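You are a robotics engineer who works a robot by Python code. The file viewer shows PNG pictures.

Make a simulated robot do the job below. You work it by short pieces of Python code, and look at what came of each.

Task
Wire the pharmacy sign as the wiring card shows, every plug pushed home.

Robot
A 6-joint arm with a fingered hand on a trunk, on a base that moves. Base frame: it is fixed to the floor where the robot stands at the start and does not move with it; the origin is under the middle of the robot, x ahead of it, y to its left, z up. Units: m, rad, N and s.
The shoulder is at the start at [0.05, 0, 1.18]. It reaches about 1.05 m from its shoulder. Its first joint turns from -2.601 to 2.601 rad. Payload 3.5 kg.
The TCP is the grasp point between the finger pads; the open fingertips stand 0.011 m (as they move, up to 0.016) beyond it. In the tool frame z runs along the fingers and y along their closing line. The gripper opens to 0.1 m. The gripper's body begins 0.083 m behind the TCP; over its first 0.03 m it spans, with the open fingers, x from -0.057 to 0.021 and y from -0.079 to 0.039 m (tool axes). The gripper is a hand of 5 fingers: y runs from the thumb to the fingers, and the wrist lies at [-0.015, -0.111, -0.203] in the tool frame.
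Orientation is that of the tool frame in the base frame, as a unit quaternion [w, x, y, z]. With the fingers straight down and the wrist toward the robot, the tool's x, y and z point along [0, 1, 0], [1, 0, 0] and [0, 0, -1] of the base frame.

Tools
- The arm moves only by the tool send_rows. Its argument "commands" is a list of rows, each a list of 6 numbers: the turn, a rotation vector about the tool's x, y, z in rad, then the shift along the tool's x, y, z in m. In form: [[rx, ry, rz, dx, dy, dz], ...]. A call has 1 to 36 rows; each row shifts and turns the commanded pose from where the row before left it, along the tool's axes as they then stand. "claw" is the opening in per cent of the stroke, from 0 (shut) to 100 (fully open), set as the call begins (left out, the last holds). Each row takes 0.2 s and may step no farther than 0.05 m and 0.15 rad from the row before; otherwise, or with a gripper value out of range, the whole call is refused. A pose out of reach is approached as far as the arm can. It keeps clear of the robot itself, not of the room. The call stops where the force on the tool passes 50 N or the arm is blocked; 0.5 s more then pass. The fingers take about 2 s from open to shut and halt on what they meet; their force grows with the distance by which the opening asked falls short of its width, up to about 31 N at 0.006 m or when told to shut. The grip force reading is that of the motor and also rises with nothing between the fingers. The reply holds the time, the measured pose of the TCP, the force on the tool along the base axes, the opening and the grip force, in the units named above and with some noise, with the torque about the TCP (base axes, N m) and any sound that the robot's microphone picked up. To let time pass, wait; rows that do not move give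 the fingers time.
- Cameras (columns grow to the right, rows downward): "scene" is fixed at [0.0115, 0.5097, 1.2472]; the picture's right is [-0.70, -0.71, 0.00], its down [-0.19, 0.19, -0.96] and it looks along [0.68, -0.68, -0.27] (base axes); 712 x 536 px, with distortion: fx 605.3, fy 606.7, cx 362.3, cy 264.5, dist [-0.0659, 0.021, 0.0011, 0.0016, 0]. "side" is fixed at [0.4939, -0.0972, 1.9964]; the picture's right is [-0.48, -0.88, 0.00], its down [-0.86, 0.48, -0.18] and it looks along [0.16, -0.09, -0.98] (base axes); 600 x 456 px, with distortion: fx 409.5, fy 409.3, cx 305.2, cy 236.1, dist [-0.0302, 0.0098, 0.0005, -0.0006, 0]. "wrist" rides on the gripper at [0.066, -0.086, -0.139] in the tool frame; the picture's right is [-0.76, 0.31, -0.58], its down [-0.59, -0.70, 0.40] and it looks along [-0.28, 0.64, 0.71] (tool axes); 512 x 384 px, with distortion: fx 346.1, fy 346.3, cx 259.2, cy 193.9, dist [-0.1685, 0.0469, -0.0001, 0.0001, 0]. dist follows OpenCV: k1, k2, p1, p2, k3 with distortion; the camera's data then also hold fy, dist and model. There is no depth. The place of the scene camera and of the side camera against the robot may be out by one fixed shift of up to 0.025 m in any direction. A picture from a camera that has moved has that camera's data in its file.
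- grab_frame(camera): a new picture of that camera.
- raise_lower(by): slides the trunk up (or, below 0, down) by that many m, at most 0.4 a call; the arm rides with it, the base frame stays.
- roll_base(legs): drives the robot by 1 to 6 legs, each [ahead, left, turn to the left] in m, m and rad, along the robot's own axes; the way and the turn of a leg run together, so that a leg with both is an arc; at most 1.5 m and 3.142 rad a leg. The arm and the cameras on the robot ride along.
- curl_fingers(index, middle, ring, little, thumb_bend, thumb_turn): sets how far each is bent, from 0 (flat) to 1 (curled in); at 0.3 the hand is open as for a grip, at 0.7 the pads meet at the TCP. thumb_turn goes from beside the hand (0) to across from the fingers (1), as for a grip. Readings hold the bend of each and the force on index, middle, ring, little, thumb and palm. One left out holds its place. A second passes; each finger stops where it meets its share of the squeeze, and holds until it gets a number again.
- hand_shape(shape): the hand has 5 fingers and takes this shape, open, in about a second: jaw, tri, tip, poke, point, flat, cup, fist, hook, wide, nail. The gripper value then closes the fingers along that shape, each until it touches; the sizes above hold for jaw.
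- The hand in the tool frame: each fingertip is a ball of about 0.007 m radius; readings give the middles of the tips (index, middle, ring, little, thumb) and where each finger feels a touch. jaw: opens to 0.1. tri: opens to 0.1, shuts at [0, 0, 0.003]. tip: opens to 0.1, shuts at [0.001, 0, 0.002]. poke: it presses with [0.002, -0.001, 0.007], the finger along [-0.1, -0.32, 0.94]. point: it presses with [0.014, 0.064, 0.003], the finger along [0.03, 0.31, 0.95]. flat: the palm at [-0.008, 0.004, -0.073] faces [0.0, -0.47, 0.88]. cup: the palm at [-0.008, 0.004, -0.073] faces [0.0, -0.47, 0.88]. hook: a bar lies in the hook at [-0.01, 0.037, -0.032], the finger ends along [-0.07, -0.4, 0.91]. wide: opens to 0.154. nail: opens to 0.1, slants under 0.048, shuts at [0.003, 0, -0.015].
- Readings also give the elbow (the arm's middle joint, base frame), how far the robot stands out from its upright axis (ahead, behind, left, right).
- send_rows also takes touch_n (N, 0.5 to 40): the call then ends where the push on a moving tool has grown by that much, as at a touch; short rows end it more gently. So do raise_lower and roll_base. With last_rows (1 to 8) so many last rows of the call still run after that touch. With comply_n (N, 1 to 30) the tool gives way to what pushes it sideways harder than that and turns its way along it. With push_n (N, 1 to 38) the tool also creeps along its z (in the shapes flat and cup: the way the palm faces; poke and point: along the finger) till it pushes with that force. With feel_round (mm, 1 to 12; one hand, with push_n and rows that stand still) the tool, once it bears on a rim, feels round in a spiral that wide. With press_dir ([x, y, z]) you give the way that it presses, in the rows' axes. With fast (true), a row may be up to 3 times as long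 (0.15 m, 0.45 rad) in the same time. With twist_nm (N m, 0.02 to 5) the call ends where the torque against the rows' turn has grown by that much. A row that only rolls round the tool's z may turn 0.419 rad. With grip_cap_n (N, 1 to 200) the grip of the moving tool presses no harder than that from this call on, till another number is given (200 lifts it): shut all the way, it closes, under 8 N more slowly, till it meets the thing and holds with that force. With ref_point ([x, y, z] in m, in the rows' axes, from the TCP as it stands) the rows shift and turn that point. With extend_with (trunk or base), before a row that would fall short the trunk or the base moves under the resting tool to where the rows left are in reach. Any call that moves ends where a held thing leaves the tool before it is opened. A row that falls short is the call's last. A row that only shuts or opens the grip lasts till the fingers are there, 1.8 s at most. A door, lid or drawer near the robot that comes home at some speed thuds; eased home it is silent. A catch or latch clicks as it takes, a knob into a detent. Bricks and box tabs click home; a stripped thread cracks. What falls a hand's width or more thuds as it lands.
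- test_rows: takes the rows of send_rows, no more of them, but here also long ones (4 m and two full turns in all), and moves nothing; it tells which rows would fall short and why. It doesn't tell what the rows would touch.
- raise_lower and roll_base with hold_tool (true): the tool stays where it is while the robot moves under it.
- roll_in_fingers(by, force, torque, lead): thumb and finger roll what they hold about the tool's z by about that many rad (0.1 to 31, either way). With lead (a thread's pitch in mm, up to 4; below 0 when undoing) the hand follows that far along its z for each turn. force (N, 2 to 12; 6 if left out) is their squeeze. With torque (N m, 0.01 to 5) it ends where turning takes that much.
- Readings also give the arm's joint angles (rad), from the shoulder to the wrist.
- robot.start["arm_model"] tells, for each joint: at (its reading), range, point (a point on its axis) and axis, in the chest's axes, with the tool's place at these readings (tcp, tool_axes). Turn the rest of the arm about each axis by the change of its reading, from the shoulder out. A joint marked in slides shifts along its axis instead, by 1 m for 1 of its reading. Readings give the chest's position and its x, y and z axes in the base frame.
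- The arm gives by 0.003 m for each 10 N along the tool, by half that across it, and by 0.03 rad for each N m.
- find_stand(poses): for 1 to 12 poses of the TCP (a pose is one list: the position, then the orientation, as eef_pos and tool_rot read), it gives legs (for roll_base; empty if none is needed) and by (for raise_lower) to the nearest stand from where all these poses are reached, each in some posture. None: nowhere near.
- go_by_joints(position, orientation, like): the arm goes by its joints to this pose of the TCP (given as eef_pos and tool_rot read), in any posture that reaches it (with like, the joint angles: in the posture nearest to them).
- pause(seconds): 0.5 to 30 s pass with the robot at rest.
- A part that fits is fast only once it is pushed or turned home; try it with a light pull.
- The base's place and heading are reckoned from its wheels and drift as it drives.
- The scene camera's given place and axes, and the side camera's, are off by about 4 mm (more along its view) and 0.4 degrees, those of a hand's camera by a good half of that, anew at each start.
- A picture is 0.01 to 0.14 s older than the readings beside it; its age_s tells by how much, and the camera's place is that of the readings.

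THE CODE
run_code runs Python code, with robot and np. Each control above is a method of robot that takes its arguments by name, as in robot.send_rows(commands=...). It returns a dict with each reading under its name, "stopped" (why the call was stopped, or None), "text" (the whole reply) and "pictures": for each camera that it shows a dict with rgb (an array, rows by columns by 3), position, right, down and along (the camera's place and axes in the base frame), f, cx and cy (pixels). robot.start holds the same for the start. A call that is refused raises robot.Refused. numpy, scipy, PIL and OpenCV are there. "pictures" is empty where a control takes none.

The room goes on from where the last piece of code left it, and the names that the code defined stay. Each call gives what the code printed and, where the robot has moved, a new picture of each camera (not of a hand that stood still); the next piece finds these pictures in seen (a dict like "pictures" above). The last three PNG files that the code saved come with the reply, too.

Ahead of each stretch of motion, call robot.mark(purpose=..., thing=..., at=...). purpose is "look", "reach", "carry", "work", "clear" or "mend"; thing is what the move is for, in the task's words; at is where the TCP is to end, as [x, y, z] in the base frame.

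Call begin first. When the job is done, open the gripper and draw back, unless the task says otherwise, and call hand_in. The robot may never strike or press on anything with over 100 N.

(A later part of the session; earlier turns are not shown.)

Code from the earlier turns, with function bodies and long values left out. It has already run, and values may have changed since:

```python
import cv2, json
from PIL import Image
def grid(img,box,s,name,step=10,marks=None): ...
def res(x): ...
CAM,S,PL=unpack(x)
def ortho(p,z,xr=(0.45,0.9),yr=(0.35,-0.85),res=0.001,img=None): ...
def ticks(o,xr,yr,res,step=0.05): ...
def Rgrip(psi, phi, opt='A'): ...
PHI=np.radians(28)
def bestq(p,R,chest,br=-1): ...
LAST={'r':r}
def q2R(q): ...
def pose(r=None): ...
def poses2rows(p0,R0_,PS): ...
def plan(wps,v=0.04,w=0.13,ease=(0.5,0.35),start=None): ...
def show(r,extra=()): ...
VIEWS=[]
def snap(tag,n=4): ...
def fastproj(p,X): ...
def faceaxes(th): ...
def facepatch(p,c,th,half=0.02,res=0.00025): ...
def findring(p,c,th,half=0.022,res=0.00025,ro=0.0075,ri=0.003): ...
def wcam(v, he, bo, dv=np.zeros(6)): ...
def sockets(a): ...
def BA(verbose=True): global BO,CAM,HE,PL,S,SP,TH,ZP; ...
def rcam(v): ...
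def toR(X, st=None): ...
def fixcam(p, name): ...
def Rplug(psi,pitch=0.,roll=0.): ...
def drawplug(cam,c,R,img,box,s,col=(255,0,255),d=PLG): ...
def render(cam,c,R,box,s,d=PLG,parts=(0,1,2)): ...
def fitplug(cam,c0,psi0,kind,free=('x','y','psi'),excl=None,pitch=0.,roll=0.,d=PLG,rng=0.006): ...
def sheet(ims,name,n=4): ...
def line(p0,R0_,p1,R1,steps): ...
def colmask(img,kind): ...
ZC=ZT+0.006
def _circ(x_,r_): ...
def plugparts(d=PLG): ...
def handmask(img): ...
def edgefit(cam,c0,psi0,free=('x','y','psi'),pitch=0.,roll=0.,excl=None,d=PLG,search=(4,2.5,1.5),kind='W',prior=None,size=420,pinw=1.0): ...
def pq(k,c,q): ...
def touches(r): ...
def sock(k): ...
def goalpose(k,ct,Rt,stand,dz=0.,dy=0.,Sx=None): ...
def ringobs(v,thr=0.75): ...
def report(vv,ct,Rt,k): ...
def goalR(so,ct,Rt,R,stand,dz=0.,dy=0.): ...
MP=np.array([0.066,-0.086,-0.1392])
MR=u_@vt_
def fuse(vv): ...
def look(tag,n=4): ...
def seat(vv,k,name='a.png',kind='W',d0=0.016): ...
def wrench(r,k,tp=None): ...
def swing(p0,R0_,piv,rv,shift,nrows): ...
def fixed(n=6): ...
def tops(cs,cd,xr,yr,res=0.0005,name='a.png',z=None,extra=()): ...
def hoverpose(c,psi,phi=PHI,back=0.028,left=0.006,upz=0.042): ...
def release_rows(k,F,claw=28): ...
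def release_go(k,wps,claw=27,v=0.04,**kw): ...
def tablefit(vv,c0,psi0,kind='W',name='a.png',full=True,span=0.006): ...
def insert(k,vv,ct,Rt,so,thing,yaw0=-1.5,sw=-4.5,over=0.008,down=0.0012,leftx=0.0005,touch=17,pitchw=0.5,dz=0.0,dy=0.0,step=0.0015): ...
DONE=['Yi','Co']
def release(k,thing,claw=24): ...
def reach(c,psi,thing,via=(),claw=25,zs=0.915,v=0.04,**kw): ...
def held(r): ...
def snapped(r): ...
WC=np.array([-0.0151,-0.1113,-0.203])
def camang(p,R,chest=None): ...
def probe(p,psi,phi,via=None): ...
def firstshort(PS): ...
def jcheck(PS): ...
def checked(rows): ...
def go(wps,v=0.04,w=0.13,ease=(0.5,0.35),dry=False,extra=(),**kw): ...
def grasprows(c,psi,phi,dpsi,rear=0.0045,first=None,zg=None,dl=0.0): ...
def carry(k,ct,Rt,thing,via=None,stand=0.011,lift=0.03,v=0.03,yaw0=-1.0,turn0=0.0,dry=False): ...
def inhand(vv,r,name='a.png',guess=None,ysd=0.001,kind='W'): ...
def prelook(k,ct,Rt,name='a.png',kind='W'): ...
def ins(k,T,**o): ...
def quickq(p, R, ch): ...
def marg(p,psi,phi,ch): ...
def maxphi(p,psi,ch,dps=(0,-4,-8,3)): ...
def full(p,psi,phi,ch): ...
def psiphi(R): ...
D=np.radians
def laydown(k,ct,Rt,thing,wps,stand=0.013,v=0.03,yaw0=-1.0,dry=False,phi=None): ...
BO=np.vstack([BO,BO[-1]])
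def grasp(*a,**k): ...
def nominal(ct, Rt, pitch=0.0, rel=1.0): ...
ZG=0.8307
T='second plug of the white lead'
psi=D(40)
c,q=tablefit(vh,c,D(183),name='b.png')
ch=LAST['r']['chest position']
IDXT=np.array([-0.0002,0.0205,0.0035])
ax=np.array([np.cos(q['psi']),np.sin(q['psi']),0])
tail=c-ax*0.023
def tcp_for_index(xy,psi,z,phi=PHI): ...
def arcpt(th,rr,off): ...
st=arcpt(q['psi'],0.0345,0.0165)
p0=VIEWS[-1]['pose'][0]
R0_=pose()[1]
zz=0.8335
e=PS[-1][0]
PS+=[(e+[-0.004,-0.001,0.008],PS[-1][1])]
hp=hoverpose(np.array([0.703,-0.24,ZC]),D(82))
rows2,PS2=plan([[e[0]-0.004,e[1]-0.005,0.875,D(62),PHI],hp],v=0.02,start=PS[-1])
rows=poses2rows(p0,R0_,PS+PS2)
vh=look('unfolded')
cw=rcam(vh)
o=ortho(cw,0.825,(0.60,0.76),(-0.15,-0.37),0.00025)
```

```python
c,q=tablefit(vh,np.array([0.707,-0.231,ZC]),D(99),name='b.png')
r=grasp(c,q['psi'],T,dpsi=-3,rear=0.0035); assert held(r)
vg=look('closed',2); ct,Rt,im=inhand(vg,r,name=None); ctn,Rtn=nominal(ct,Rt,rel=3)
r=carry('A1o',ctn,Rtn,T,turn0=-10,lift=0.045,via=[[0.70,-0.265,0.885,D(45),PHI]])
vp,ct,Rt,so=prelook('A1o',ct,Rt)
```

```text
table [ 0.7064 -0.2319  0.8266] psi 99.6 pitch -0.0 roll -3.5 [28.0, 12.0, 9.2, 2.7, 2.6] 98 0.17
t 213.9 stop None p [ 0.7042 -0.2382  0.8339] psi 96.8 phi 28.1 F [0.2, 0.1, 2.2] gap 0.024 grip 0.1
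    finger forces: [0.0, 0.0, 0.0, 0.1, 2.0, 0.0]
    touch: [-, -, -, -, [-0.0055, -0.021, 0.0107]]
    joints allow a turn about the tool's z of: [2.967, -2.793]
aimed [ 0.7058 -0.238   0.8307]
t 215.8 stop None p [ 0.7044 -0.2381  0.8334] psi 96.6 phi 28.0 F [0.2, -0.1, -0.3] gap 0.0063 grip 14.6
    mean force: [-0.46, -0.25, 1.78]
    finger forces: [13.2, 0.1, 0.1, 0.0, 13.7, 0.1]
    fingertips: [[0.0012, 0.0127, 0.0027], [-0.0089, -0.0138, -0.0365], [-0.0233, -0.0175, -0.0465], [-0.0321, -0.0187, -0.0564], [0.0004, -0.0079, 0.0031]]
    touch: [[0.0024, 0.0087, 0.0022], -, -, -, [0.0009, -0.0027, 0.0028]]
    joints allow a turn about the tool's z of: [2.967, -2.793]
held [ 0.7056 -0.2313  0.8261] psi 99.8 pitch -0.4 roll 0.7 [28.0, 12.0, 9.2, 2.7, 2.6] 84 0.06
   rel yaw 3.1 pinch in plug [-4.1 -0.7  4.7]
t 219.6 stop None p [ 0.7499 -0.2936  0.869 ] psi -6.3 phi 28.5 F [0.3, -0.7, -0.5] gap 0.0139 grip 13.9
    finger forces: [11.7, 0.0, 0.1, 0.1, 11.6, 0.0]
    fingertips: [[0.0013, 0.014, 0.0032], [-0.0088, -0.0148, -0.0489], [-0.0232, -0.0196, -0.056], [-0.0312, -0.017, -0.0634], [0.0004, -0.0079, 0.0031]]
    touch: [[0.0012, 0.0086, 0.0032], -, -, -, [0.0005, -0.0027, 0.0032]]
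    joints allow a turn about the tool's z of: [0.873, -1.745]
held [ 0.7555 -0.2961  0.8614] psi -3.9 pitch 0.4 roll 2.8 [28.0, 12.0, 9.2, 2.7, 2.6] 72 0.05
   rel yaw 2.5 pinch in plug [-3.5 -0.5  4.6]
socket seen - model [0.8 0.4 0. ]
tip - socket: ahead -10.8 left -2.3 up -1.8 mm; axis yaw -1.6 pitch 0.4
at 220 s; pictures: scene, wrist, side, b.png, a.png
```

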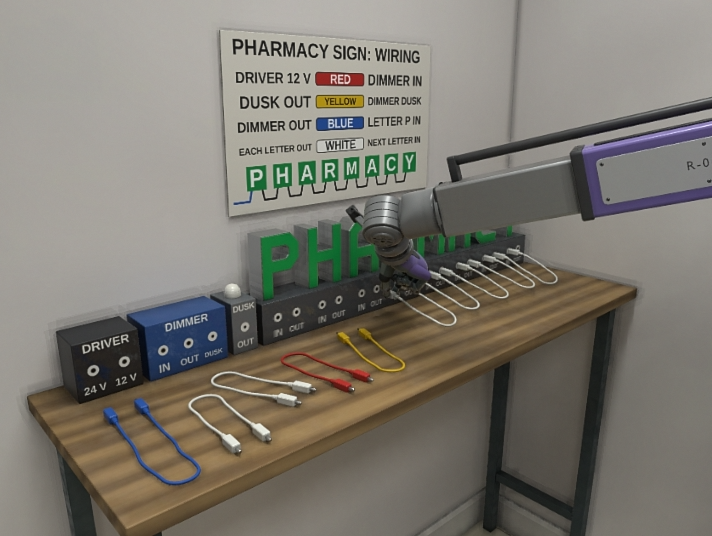

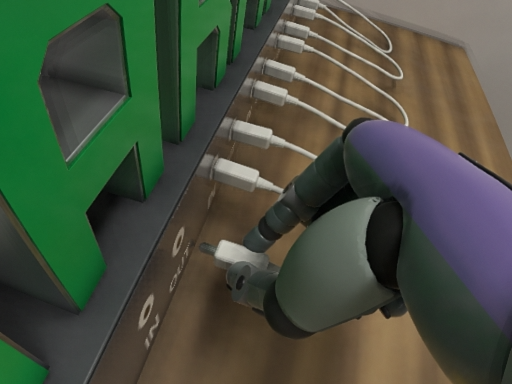

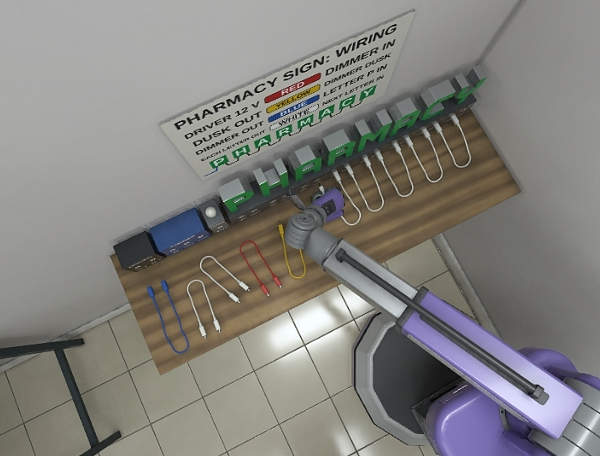

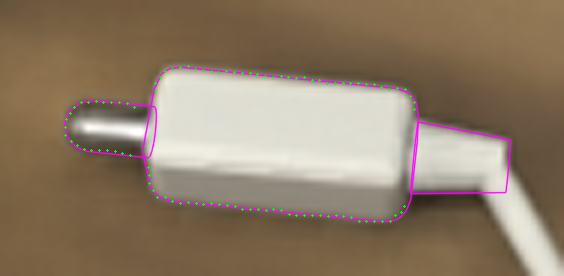

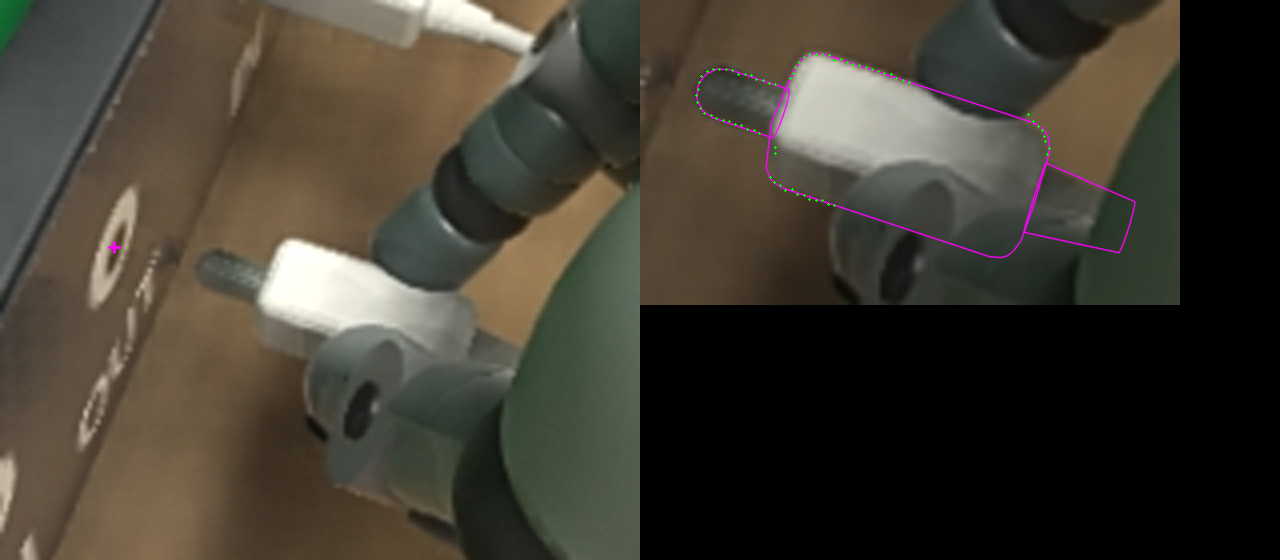

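```python
r=ins('A1o',T,sw=-5,yaw0=-2)
print(DONE)
for ch in ([0.017,-0.418,1.2126],[0.06,-0.418,1.2126],[0.08,-0.38,1.2126]):
    print(ch)
    for p,ps,ph in (([0.62,0.069,ZG],193,24),([0.648,0.072,0.875],186,24),([0.634,0.03,ZG],193,24),([0.66,0.0,1.11],100,24),([0.72,-0.12,1.11],30,24),([0.735,-0.16,1.11],-3,24),([0.66,-0.14,ZG],70,28),([0.64,-0.17,0.875],70,28),([0.66,-0.14,ZG],90,28),([0.77,-0.2,0.87],-14,28),([0.579,0.184,ZG],172,28),([0.714,-0.14,ZG],-19,28)):
        print('  ',p,ps,ph,*full(p,ps,ph,ch))
```

```text
t 223.5 stop None p [ 0.7723 -0.2893  0.8724] psi -12.0 phi 28.1 F [-13.4, -1.1, 2.6] gap 0.0086 grip 31.9
    finger forces: [27.4, 0.1, 0.1, 0.0, 25.0, 0.0]
    fingertips: [[0.0006, 0.016, 0.0038], [-0.0081, -0.0158, -0.05], [-0.0232, -0.0196, -0.056], [-0.0312, -0.017, -0.0634], [-0.0007, -0.0051, 0.0005]]
    touch: [[0.0003, 0.0113, 0.0029], -, -, -, [-0.0008, -0.0013, 0.0028]]
    joints allow a turn about the tool's z of: [0.698, -1.92]
    heard: snap
on tool: F(n,left,up) [-13.3  -1.6   2.6] M at mouth [ 0.02  -0.047  0.03 ]
['Yi', 'Co', 'Ci', 'A2o', 'A2i', 'Mo', 'Mi', 'Ro', 'Ri', 'A1o']
[0.017, -0.418, 1.2126]
   [0.62, 0.069, 0.8307] 193 24 [-0.54  1.32  0.    0.33  0.74 -1.51 -1.24] 42
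   [0.648, 0.072, 0.875] 186 24 [-0.51  1.37  0.    0.33  0.75 -1.48 -1.13] 45
   [0.634, 0.03, 0.8307] 193 24 [-0.48  1.31  0.    0.32  0.73 -1.54 -1.28] 40
   [0.66, 0.0, 1.11] 100 24 [-0.55  1.7   0.    0.11  0.1  -0.95  0.49] 122
   [0.72, -0.12, 1.11] 30 24 [-0.59  1.69  0.    0.14 -0.69 -1.38  1.81] 152
   [0.735, -0.16, 1.11] -3 24 [-0.57  1.68  0.    0.21 -0.76 -1.74  2.23] 126
   [0.66, -0.14, 0.8307] 70 28 [-0.44  1.17  0.    0.06 -0.41 -0.43  1.26] 148
   [0.64, -0.17, 0.875] 70 28 [-0.4   1.23  0.    0.02 -0.31 -0.47  1.14] 147
   [0.66, -0.14, 0.8307] 90 28 [-0.34  1.18  0.    0.07  0.38 -0.43  0.22] 124
   [0.77, -0.2, 0.87] -14 28 [-0.51  1.34  0.    0.26 -0.77 -1.54  2.6 ] 124
   [0.579, 0.184, 0.8307] 172 28 [-0.67  1.3   0.    0.32  0.83 -1.21 -0.87] 65
   [0.714, -0.14, 0.8307] -19 28 [-0.62  1.29  0.    0.27 -0.71 -1.64  2.78] 113
[0.06, -0.418, 1.2126]
   [0.62, 0.069, 0.8307] 193 24 [-0.57  1.31  0.    0.29  0.75 -1.48 -1.23] 44
   [0.648, 0.072, 0.875] 186 24 [-0.54  1.36  0.    0.29  0.76 -1.46 -1.12] 47
   [0.634, 0.03, 0.8307] 193 24 [-0.51  1.3   0.    0.28  0.73 -1.52 -1.27] 42
   [0.66, 0.0, 1.11] 100 24 [-0.59  1.71  0.    0.07  0.07 -0.96  0.54] 124
   [0.72, -0.12, 1.11] 30 24 [-0.63  1.7   0.    0.11 -0.7  -1.41  1.83] 151
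   [0.735, -0.16, 1.11] -3 24 [-0.61  1.69  0.    0.18 -0.76 -1.77  2.25] 124
   [0.66, -0.14, 0.8307] 70 28 [-0.48  1.14  0.    0.03 -0.49 -0.42  1.37] 149
   [0.64, -0.17, 0.875] 70 28 [-0.44  1.2   0.   -0.02 -0.38 -0.46  1.23] 148
   [0.66, -0.14, 0.8307] 90 28 [-0.37  1.15  0.    0.03  0.36 -0.39  0.26] 126
   [0.77, -0.2, 0.87] -14 28 [-0.54  1.32  0.    0.22 -0.76 -1.56  2.63] 122
   [0.579, 0.184, 0.8307] 172 28 [-0.7   1.29  0.    0.29  0.83 -1.17 -0.85] 67
   [0.714, -0.14, 0.8307] -19 28 [-0.66  1.27  0.    0.23 -0.7  -1.65  2.81] 111
[0.08, -0.38, 1.2126]
   [0.62, 0.069, 0.8307] 193 24 [-0.54  1.29  0.    0.26  0.74 -1.49 -1.26] 43
   [0.648, 0.072, 0.875] 186 24 [-0.51  1.35  0.    0.25  0.75 -1.47 -1.15] 45
   [0.634, 0.03, 0.8307] 193 24 [-0.48  1.29  0.    0.25  0.73 -1.53 -1.3 ] 41
   [0.66, 0.0, 1.11] 100 24 [-0.55  1.72  0.    0.04  0.1  -0.97  0.49] 121
   [0.72, -0.12, 1.11] 30 24 [-0.6   1.71  0.    0.07 -0.69 -1.4   1.8 ] 151
   [0.735, -0.16, 1.11] -3 24 [-0.58  1.69  0.    0.14 -0.76 -1.75  2.22] 126
   [0.66, -0.14, 0.8307] 70 28 [-0.42  1.11  0.   -0.   -0.44 -0.37  1.29] 146
   [0.64, -0.17, 0.875] 70 28 [-0.38  1.17  0.   -0.05 -0.3  -0.41  1.12] 145
   [0.66, -0.14, 0.8307] 90 28 [-0.3   1.12  0.    0.01  0.48 -0.39  0.09] 122
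   [0.77, -0.2, 0.87] -14 28 [-0.51  1.31  0.    0.19 -0.77 -1.52  2.62] 124
   [0.579, 0.184, 0.8307] 172 28 [-0.68  1.28  0.    0.25  0.83 -1.18 -0.88] 66
   [0.714, -0.14, 0.8307] -19 28 [-0.63  1.25  0.    0.2  -0.71 -1.62  2.8 ] 113
at 224 s; pictures: scene, wrist, side, b.png
```

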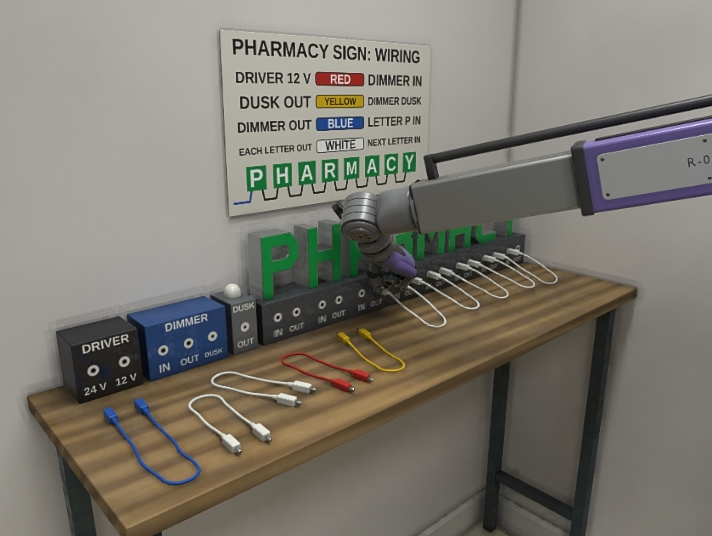

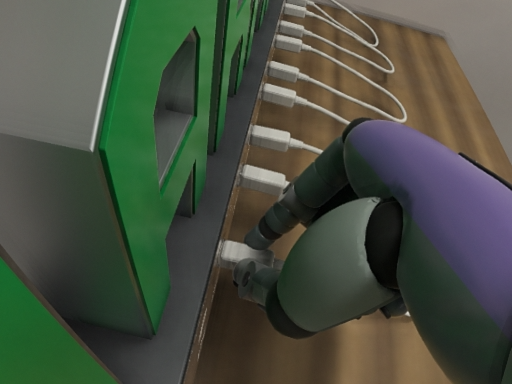

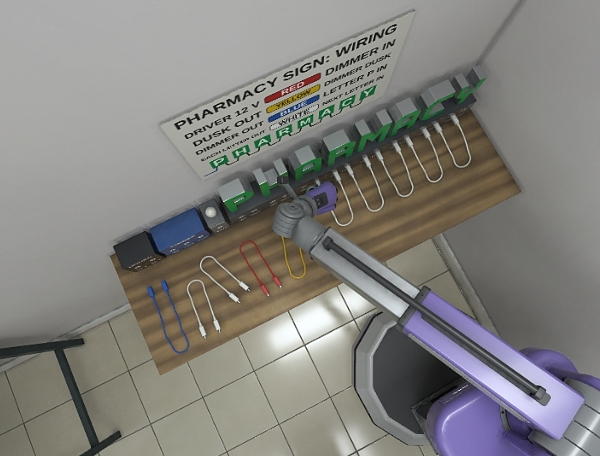

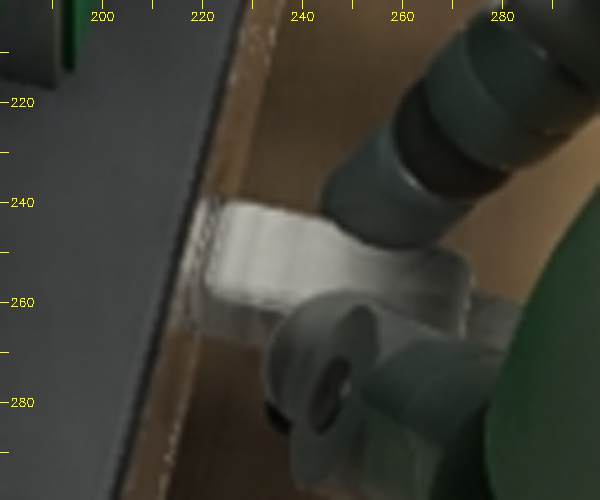

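```python
def bodypts(p,R,ch=None):
    ch=np.array(LAST['r']['chest position']) if ch is None else np.array(ch)
    wc=p+R@WC; f=wc-(ch+[0.05,0,0]); f/=np.linalg.norm(f); fl=R@np.array([0,0.6018,0.7986]); a=np.cross(f,fl); a/=np.linalg.norm(a)
    an=np.linspace(0,2*np.pi,20,endpoint=False)
    def cyl(c0,c1,r_):
        d=c1-c0; d=d/np.linalg.norm(d); e1=np.cross(d,[0.3,0.5,0.81]); e1/=np.linalg.norm(e1); e2=np.cross(d,e1); ring=r_*(np.outer(np.cos(an),e1)+np.outer(np.sin(an),e2))
        return np.vstack([c0+(c1-c0)*t+ring for t in (0,0.5,1)])
    box=lambda lo,hi:np.array([[x_,y_,z_] for x_ in(lo[0],hi[0]) for y_ in(lo[1],hi[1]) for z_ in(lo[2],hi[2])])
    return {'j6':cyl(wc-a*0.048,wc+a*0.048,0.034),'flange':cyl(wc,wc+fl*0.095,0.037),'fore':cyl(wc-f*0.04,wc-f*0.3,0.05),
            'hand':p+box([-0.057,-0.05,-0.113],[0.021,0.039,-0.045])@R.T,'cam':p+(MP+box([-0.02,-0.012,-0.018],[0.02,0.012,0.004])@MR)@R.T}
def clear(PS,ch=None):
    s,th=sock('Pi'); n,u,w=faceaxes(th); best=(9,)
    for i,(p,R) in enumerate(PS):
        for k,P in bodypts(p,R,ch).items():
            a=(P-s)@n; b=(P-s)@u; z=P[:,2]
            ds=[0.076-a]
            for a0,b0,b1,zt in ((0.016,-0.025,0.76,1.005),(0.0,-0.035,0.77,0.893),(0.0,-0.36,-0.035,0.92),(0.025,-0.08,-0.05,0.935)):
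                ds.append(np.linalg.norm(np.c_[np.maximum(a0-a,0),np.maximum(np.maximum(b0-b,b-b1),0),np.maximum(z-zt,0)],axis=1))
            d=float(np.min(ds))
            if d<best[0]: best=(round(d,4),k,i)
    return best
cs,cd=fixed(2); ims=[]
for cam,box in ((cs,np.array([320,160,450,310])),(cd,np.array([250,140,380,290]))):
    im=cv2.resize(cam['rgb'][box[1]:box[3],box[0]:box[2]],None,fx=6,fy=6,interpolation=cv2.INTER_CUBIC).copy()
    for k,P in bodypts(*pose()).items():
        uv=(fastproj(cam,P)-box[:2]+.5)*6; cv2.polylines(im,[cv2.convexHull(uv.astype(np.int32))],True,(255,255,0),1)
    ims.append(im)
sheet(ims,'a.png',2); print(clear([pose()]))
ch=[0.052,-0.418,1.2126]
for p,ps,ph in (([0.62,0.069,ZG],193,24),([0.648,0.072,0.875],186,24),([0.636,0.062,0.875],186,24)): print(clear([(np.array(p),Rgrip(D(ps),D(ph)))],ch))
```

```text
(0.011, 'cam', 0)
(0.0312, 'j6', 0)
(0.021, 'j6', 0)
(0.0318, 'j6', 0)
at 224 s; pictures: a.png
```

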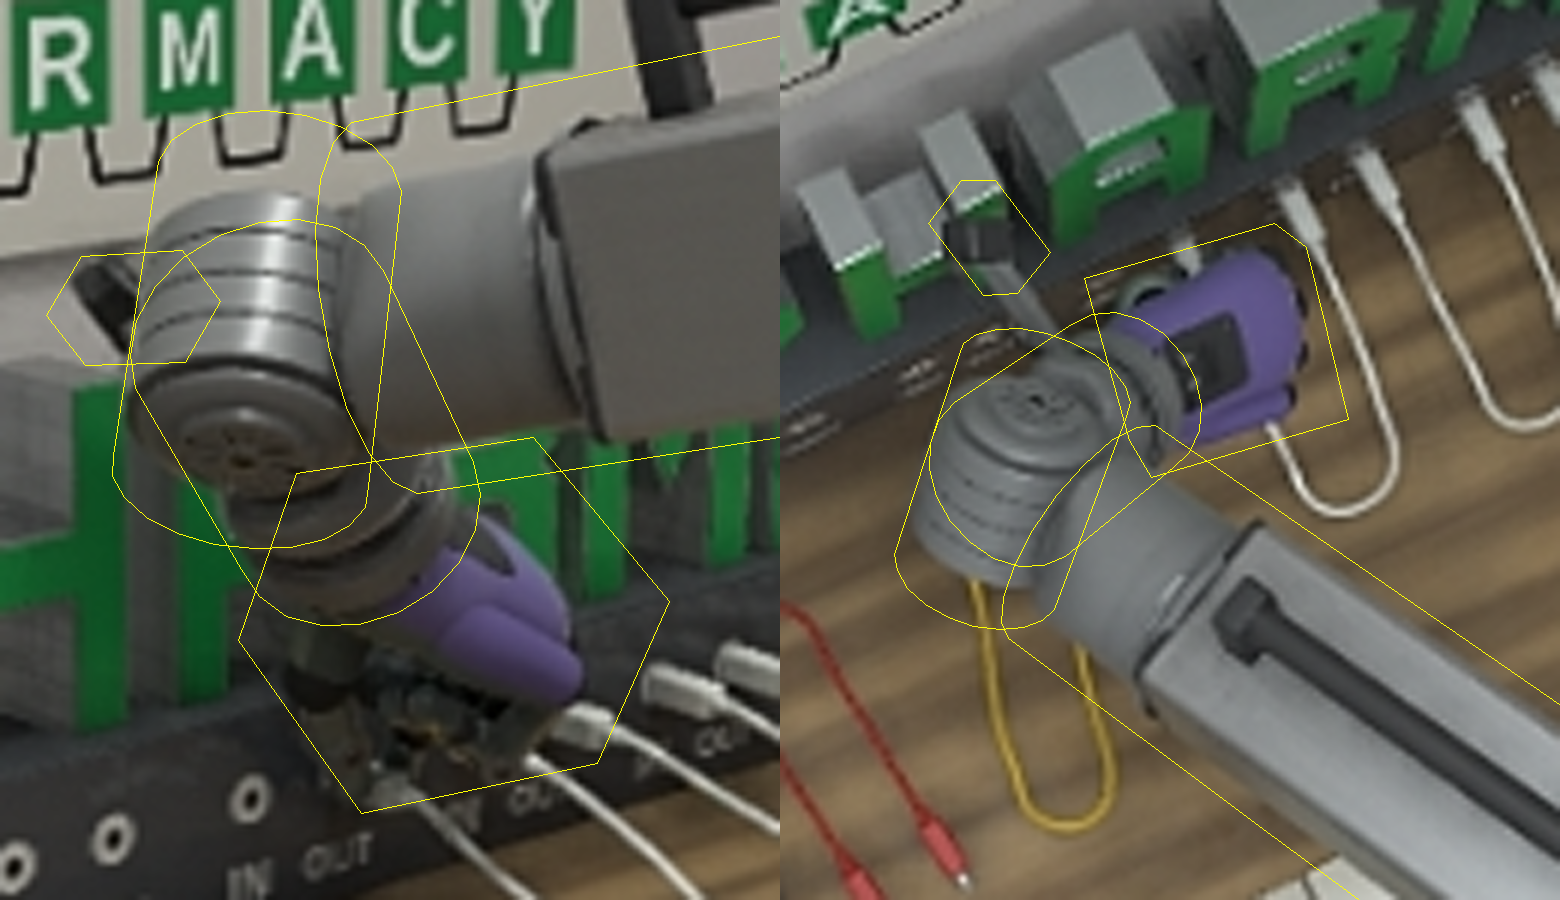

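```python
r=release('A1o',T,claw=24)
T='plug of the sixth white lead'
c=np.r_[toR(PL['W2a'])[:2],ZC]; psi=D(200)
robot.mark(purpose='reach',thing=T,at=[float(c[0]),float(c[1]),ZG])
r=go([[0.745,-0.285,0.92,D(-6),PHI],[0.68,-0.21,0.93,D(25),D(26)]],claw=25)
r=show(robot.roll_base(legs=[[0.04,0,0]]),('robot x','chest p'))
STAND=4; BO=np.vstack([BO,BO[-1]]); v=look('stand4'); print(v['rings'].keys())
hp=hoverpose(c,psi,phi=D(24),back=0.02,left=0.009); hp[3]=D(186)
W=[[0.69,-0.05,0.935,D(100),D(25)],[0.65,0.055,0.92,D(168),D(24)],hp]
rows,PS=plan(W,w=0.14); print(clear(PS))
r=go(W,w=0.14)
vh=look('hover W2a'); c,q=tablefit(vh,c,psi,span=0.01)
for ph,dp in ((24,-7),(25,-8),(23,-6),(26,-9)):
    rows,PS,t=grasprows(c,q['psi'],D(ph),dp,first=1); print(ph,dp,jcheck(PS)[0],clear(PS),robot.test_rows(commands=rows)['text'].split('\n')[0][:80])
```

```text
t 225.0 stop None p [ 0.7644 -0.2925  0.8851] psi -11.7 phi 28.3 F [0.0, 0.0, -0.1] gap 0.0308 grip 0.0
    finger forces: [0.1, 0.0, 0.0, 0.0, 0.0, 0.0]
    joints allow a turn about the tool's z of: [0.698, -1.92]
t 226.8 stop None p [ 0.6802 -0.2085  0.9307] psi 25.2 phi 26.0 F [0.0, -0.4, -0.3] gap 0.0279 grip 0.0
    joints allow a turn about the tool's z of: [1.396, -1.047]
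t 228.0 stop None p [ 0.7192 -0.2087  0.9309] psi 25.1 phi 26.0 F [0.3, -0.7, 0.8] gap 0.0279 grip 0.0
    robot x, y, heading: [0.0565, -0.4198, -0.002]
    chest position: [0.0569, -0.4172, 1.2135]
dict_keys(['Po', 'Hi', 'Ho', 'A1i'])
(0.0264, 'j6', 21)
t 232.9 stop None p [0.6421 0.0651 0.8725] psi 186.1 phi 23.9 F [-0.6, 0.4, -0.2] gap 0.0279 grip 0.0
    joints allow a turn about the tool's z of: [2.618, 0.0]
table [0.6154 0.0641 0.8264] psi 201.2 pitch -0.2 roll -1.1 [28.0, 12.0, 9.2, 2.7, 2.6] 100 0.09
24 -7 (0.059, 6, array([0.622, 0.065, 0.831])) (0.0261, 'j6', 0) every row is in reach
25 -8 (0.059, 6, array([0.622, 0.065, 0.831])) (0.0249, 'j6', 0) every row is in reach
23 -6 (0.059, 6, array([0.622, 0.065, 0.831])) (0.0273, 'j6', 0) every row is in reach
26 -9 (0.06, 6, array([0.622, 0.065, 0.831])) (0.0238, 'j6', 0) every row is in reach
at 233 s; pictures: scene, wrist, side, a.png
```

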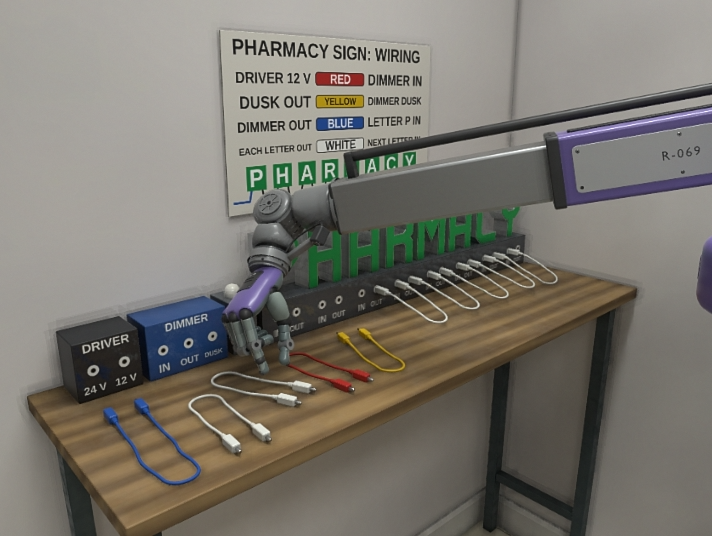

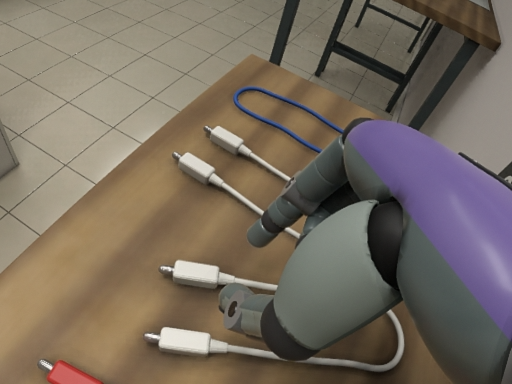

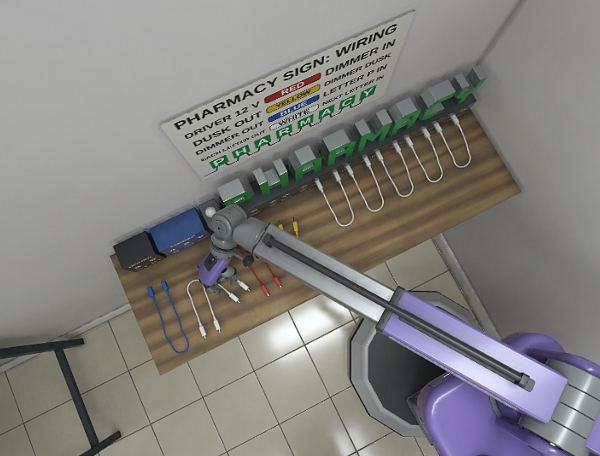

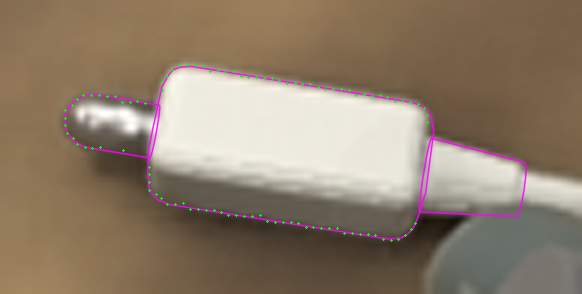

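```python
BA(False); print(BO[-1])
ZG=0.8302; ph=D(25.5)
r=grasp(c,q['psi'],T,phi=ph,dpsi=-8,first=1,rear=0.0035); assert held(r)
Rn=Rgrip(0,ph-D(3.5)).T@Rplug(D(1.0)); ctn=np.array([0.001,0.0022,0.0028])+Rn@np.array([0.004,0.0005,-0.0047]); Rtn=Rn
robot.mark(purpose='carry',thing=T,at=[float(a) for a in sock('A1i')[0]+[-0.02,0,0.007]])
r=go([[0.624,0.066,0.90,D(182),ph],[0.64,0.06,1.02,D(158),ph],[0.67,0.025,1.125,D(118),ph],[0.725,-0.10,1.13,D(42),ph],[0.735,-0.156,1.113,D(-3),ph]],v=0.035,w=0.145,ease=(0.3,0.3),extra=('finger forces','fingertips'))
hang=robot.grab_frame(camera='scene')['pictures']['scene']
r=laydown('A1i',ctn,Rtn,T,[[0.736,-0.156,1.07],[0.721,-0.211,0.97]],v=0.03,phi=D(24),stand=0.012)
vp,ct,Rt,so=prelook('A1i',ctn,Rtn)
grid(hang['rgb'],(290,130,490,390),3,'b.png')
```

```text
[-0.0011 -0.0029 -0.0002]
t 234.3 stop None p [0.6218 0.0654 0.8324] psi 193.0 phi 25.5 F [0.3, -0.8, 4.6] gap 0.0287 grip 0.0
    finger forces: [0.1, 0.1, 0.1, 0.0, 4.3, 0.0]
    touch: [-, -, -, -, [-0.0058, -0.0209, 0.0109]]
    joints allow a turn about the tool's z of: [2.793, 0.0]
aimed [0.6213 0.0644 0.8302]
t 236.6 stop None p [0.6205 0.0656 0.8298] psi 193.2 phi 25.5 F [-0.3, 0.8, 3.2] gap 0.0068 grip 31.0
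    mean force: [0.77, -1.13, 4.15]
    finger forces: [28.3, 0.1, 0.0, 0.0, 30.1, 0.0]
    fingertips: [[0.0006, 0.0127, 0.0036], [-0.0083, -0.0142, -0.0383], [-0.0228, -0.0195, -0.049], [-0.0309, -0.0181, -0.0578], [0.0022, -0.0058, 0.0022]]
    touch: [[0.001, 0.0094, 0.0033], -, -, -, [0.0018, -0.0022, 0.0029]]
    joints allow a turn about the tool's z of: [2.793, 0.0]
t 242.6 stop None p [ 0.7343 -0.1571  1.1141] psi -3.4 phi 25.4 F [0.2, 0.2, -0.6] gap 0.0087 grip 13.9
    finger forces: [13.1, 0.0, 0.1, 0.0, 13.2, 0.0]
    fingertips: [[0.0012, 0.0135, 0.003], [-0.0072, -0.0154, -0.0495], [-0.0228, -0.0192, -0.0564], [-0.0313, -0.0168, -0.0642], [0.0028, -0.007, 0.0025]]
    touch: [[0.0012, 0.0106, 0.0022], -, -, -, [0.0024, -0.0016, 0.0023]]
    joints allow a turn about the tool's z of: [0.873, -5.061]
t 245.6 stop None p [ 0.7483 -0.2503  0.8688] psi -4.0 phi 24.0 F [0.4, 0.3, -0.9] gap 0.0048 grip 13.9
    finger forces: [14.5, 0.0, 0.0, 0.0, 14.5, 0.0]
    fingertips: [[0.0024, 0.0127, 0.003], [-0.0074, -0.016, -0.0508], [-0.0235, -0.0205, -0.0561], [-0.0313, -0.0168, -0.0642], [0.0004, -0.0077, 0.0034]]
    touch: [[0.0031, 0.0092, 0.0032], -, -, -, [0.0021, -0.0027, 0.0029]]
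    joints allow a turn about the tool's z of: [0.873, -1.745]
held [ 0.7557 -0.2541  0.8622] psi -0.9 pitch 1.9 roll 2.7 [28.0, 12.0, 9.2, 2.7, 2.6] 73 0.04
   rel yaw 3.0 pinch in plug [-3.1 -0.5  4.5]
socket seen - model [ 0.2 -0.6  0. ]
tip - socket: ahead -11.6 left 1.0 up -1.1 mm; axis yaw 1.4 pitch 1.9
at 246 s; pictures: scene, wrist, side, a.png, b.png
```

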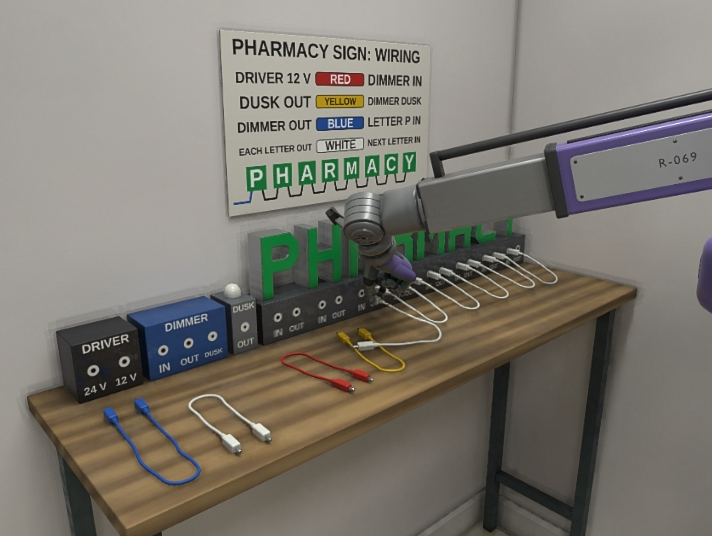

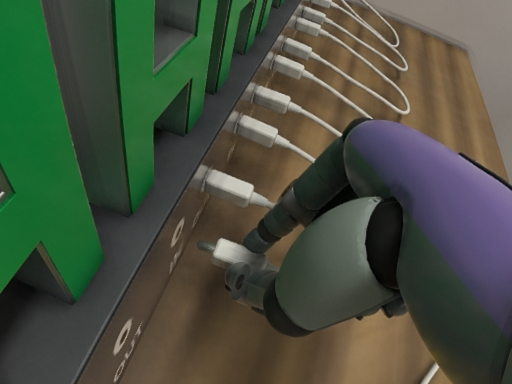

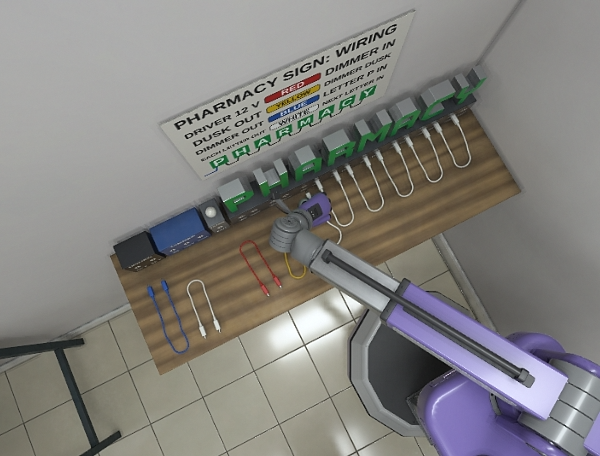

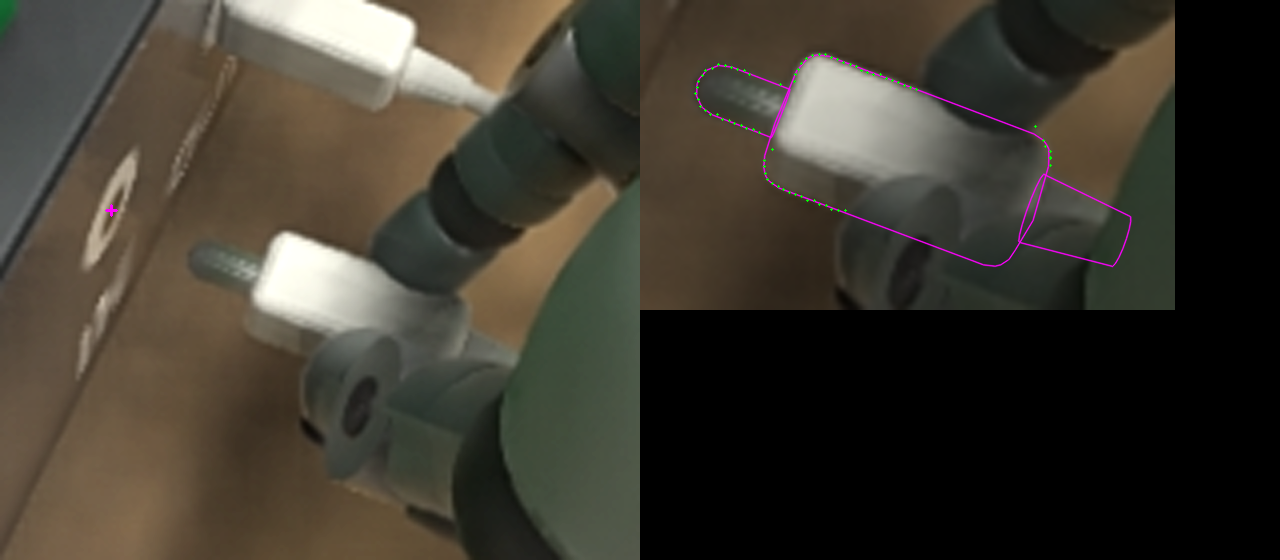

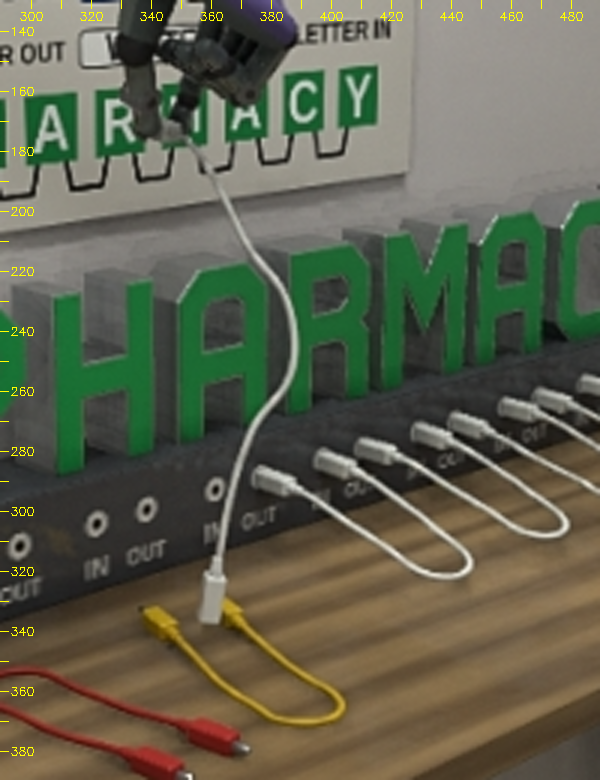

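```python
import inspect
vp,ct,Rt,so=prelook('A1i',ct,Rt,kind='W')
print(DONE)
```

```text
held [ 0.7557 -0.2541  0.8622] psi -0.9 pitch 2.0 roll 2.8 [28.0, 12.0, 9.2, 2.7, 2.6] 73 0.09
   rel yaw 3.0 pinch in plug [-3.1 -0.5  4.5]
socket seen - model [ 0.2 -0.6  0. ]
tip - socket: ahead -11.6 left 1.1 up -1.0 mm; axis yaw 1.4 pitch 2.0
['Yi', 'Co', 'Ci', 'A2o', 'A2i', 'Mo', 'Mi', 'Ro', 'Ri', 'A1o']
at 246 s; pictures: a.png
```

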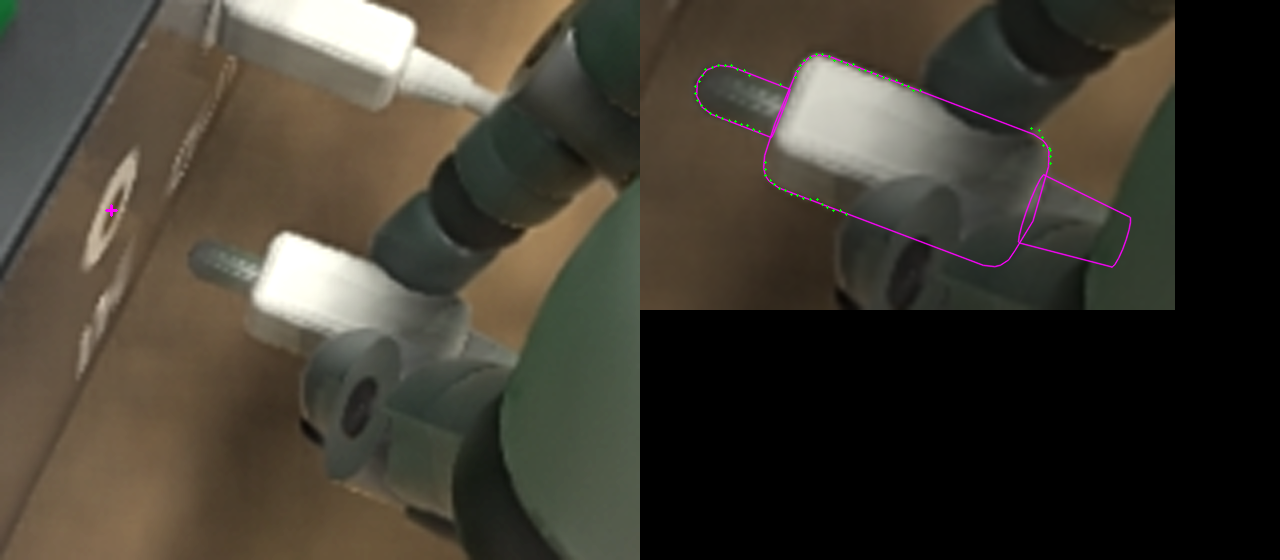

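```python
print(T)
r=ins('A1i',T,sw=-5,yaw0=-2)
print(DONE)
```

```text
plug of the sixth white lead
t 249.4 stop None p [ 0.773  -0.2501  0.8694] psi -12.3 phi 23.0 F [-16.0, 0.2, 0.6] gap 0.007 grip 30.9
    finger forces: [27.8, 0.1, 0.0, 0.0, 26.6, 0.0]
    fingertips: [[0.001, 0.0152, 0.003], [-0.0077, -0.0162, -0.0498], [-0.0235, -0.0205, -0.0561], [-0.0316, -0.0176, -0.0621], [-0.0008, -0.0048, 0.0009]]
    touch: [[0.0005, 0.0122, 0.0033], -, -, -, [-0.001, 0.0003, 0.0024]]
    joints allow a turn about the tool's z of: [0.698, -1.92]
    heard: snap
on tool: F(n,left,up) [-16.   -0.4   0.6] M at mouth [-0.007 -0.025 -0.04 ]
['Yi', 'Co', 'Ci', 'A2o', 'A2i', 'Mo', 'Mi', 'Ro', 'Ri', 'A1o', 'A1i']
at 249 s; pictures: scene, wrist, side, b.png
```

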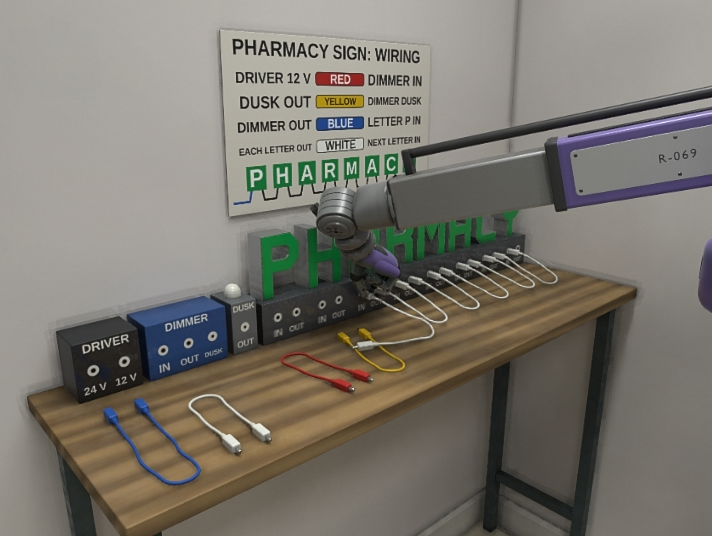

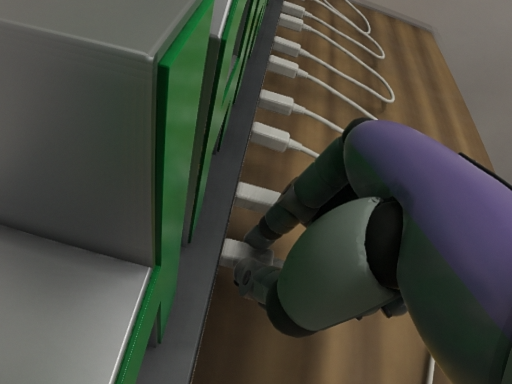

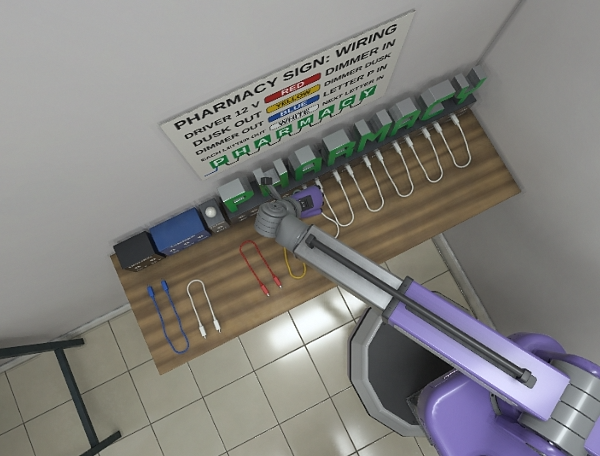

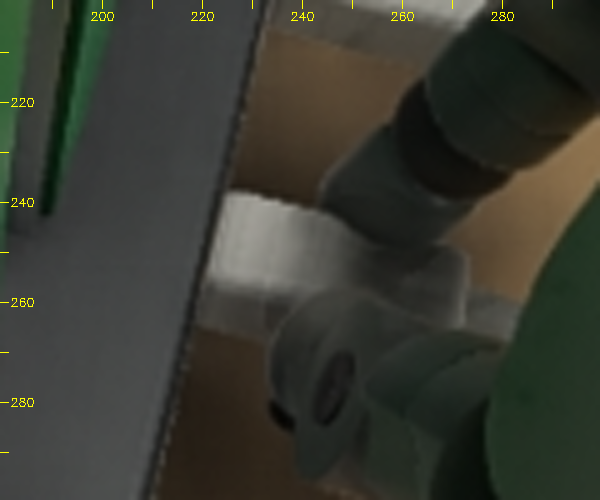

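```python
r=release('A1i',T,claw=23)
cs,cd=fixed(); tops(cs,cd,(0.55,0.78),(0.0,-0.26))
```

```text
t 250.9 stop None p [ 0.7652 -0.2518  0.8847] psi -12.4 phi 23.0 F [0.2, 0.4, -0.4] gap 0.0241 grip 0.1
    finger forces: [0.0, 0.1, 0.0, 0.1, 0.1, 0.1]
    joints allow a turn about the tool's z of: [0.698, -1.92]
at 251 s; pictures: scene, wrist, side, a.png
```

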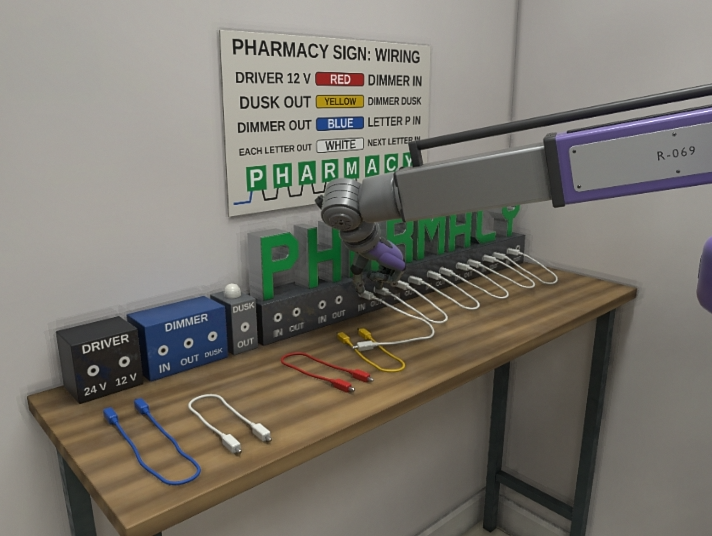

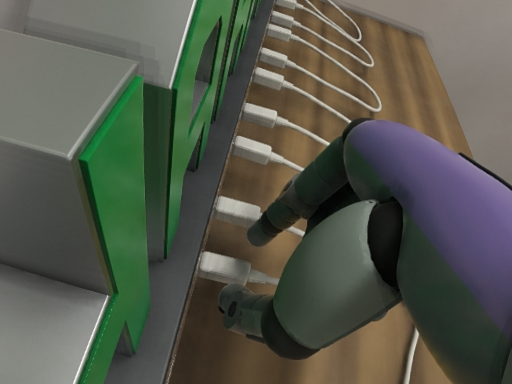

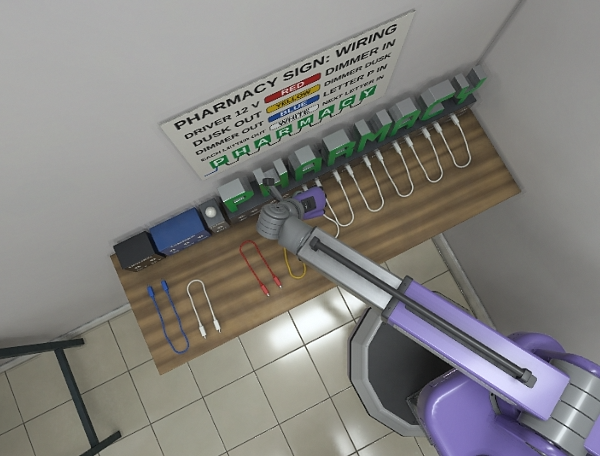

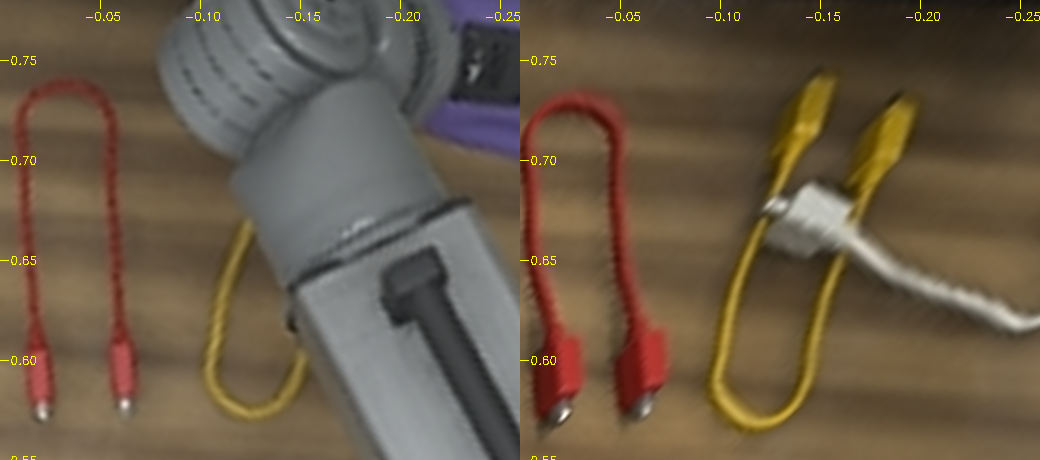

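```python
grid(cs['rgb'],(330,320,410,380),10,'a.png')
ch=np.array(LAST['r']['chest position']); print(ch, LAST['r']['joint angles'])
c=np.array([0.668,-0.149,ZC])
for psi in (55,62,68,75):
  for phi in (28,24):
    hp=hoverpose(c,D(psi),phi=D(phi)); print(psi,phi,full(hp[:3],psi,phi,ch),marg(hp[:3],psi,phi,ch), marg(np.r_[c[:2],ZG],psi-3,phi,ch))
print(sock('Ho'))
```

```text
[ 0.0576 -0.4174  1.2142] [-0.466, 1.353, 0.0, 0.195, -0.726, -1.543, 2.48]
55 28 (array([-0.52,  1.21,  0.  , -0.01, -0.71, -0.63,  1.76]), 165) (np.float64(-0.04320362978468578), np.int64(2)) (np.float64(0.21068692806202077), np.int64(2))
55 24 (array([-0.53,  1.23,  0.  , -0.  , -0.68, -0.71,  1.69]), 169) (np.float64(-0.003358529191796744), np.int64(2)) (np.float64(0.24942453221702604), np.int64(2))
62 28 (array([-0.47,  1.2 ,  0.  , -0.01, -0.58, -0.53,  1.52]), 157) (np.float64(-0.0600501411381546), np.int64(2)) (np.float64(0.17984681701329358), np.int64(2))
62 24 (array([-0.48,  1.23,  0.  , -0.01, -0.58, -0.61,  1.49]), 160) (np.float64(-0.025246117180798278), np.int64(2)) (np.float64(0.214601547586952), np.int64(2))
68 28 (array([-0.42,  1.2 ,  0.  , -0.01, -0.4 , -0.46,  1.27]), 149) (np.float64(-0.06002248438734148), np.int64(2)) (np.float64(0.164049227582532), np.int64(2))
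68 24 (array([-0.44,  1.22,  0.  , -0.01, -0.44, -0.54,  1.27]), 152) (np.float64(-0.030561969986011017), np.int64(2)) (np.float64(0.194451352700932), np.int64(2))
75 28 (array([-0.37,  1.21,  0.  , -0.01, -0.13, -0.42,  0.9 ]), 140) (np.float64(-0.04311252303553503), np.int64(2)) (np.float64(0.15852797109732947), np.int64(2))
75 24 (array([-0.4 ,  1.23,  0.  , -0.  , -0.24, -0.49,  0.96]), 143) (np.float64(-0.020879703600788502), np.int64(2)) (np.float64(0.18286400242011086), np.int64(2))
(array([ 0.7926, -0.1974,  0.8641]), np.float64(-0.039755277589239184))
at 251 s; pictures: a.png
```

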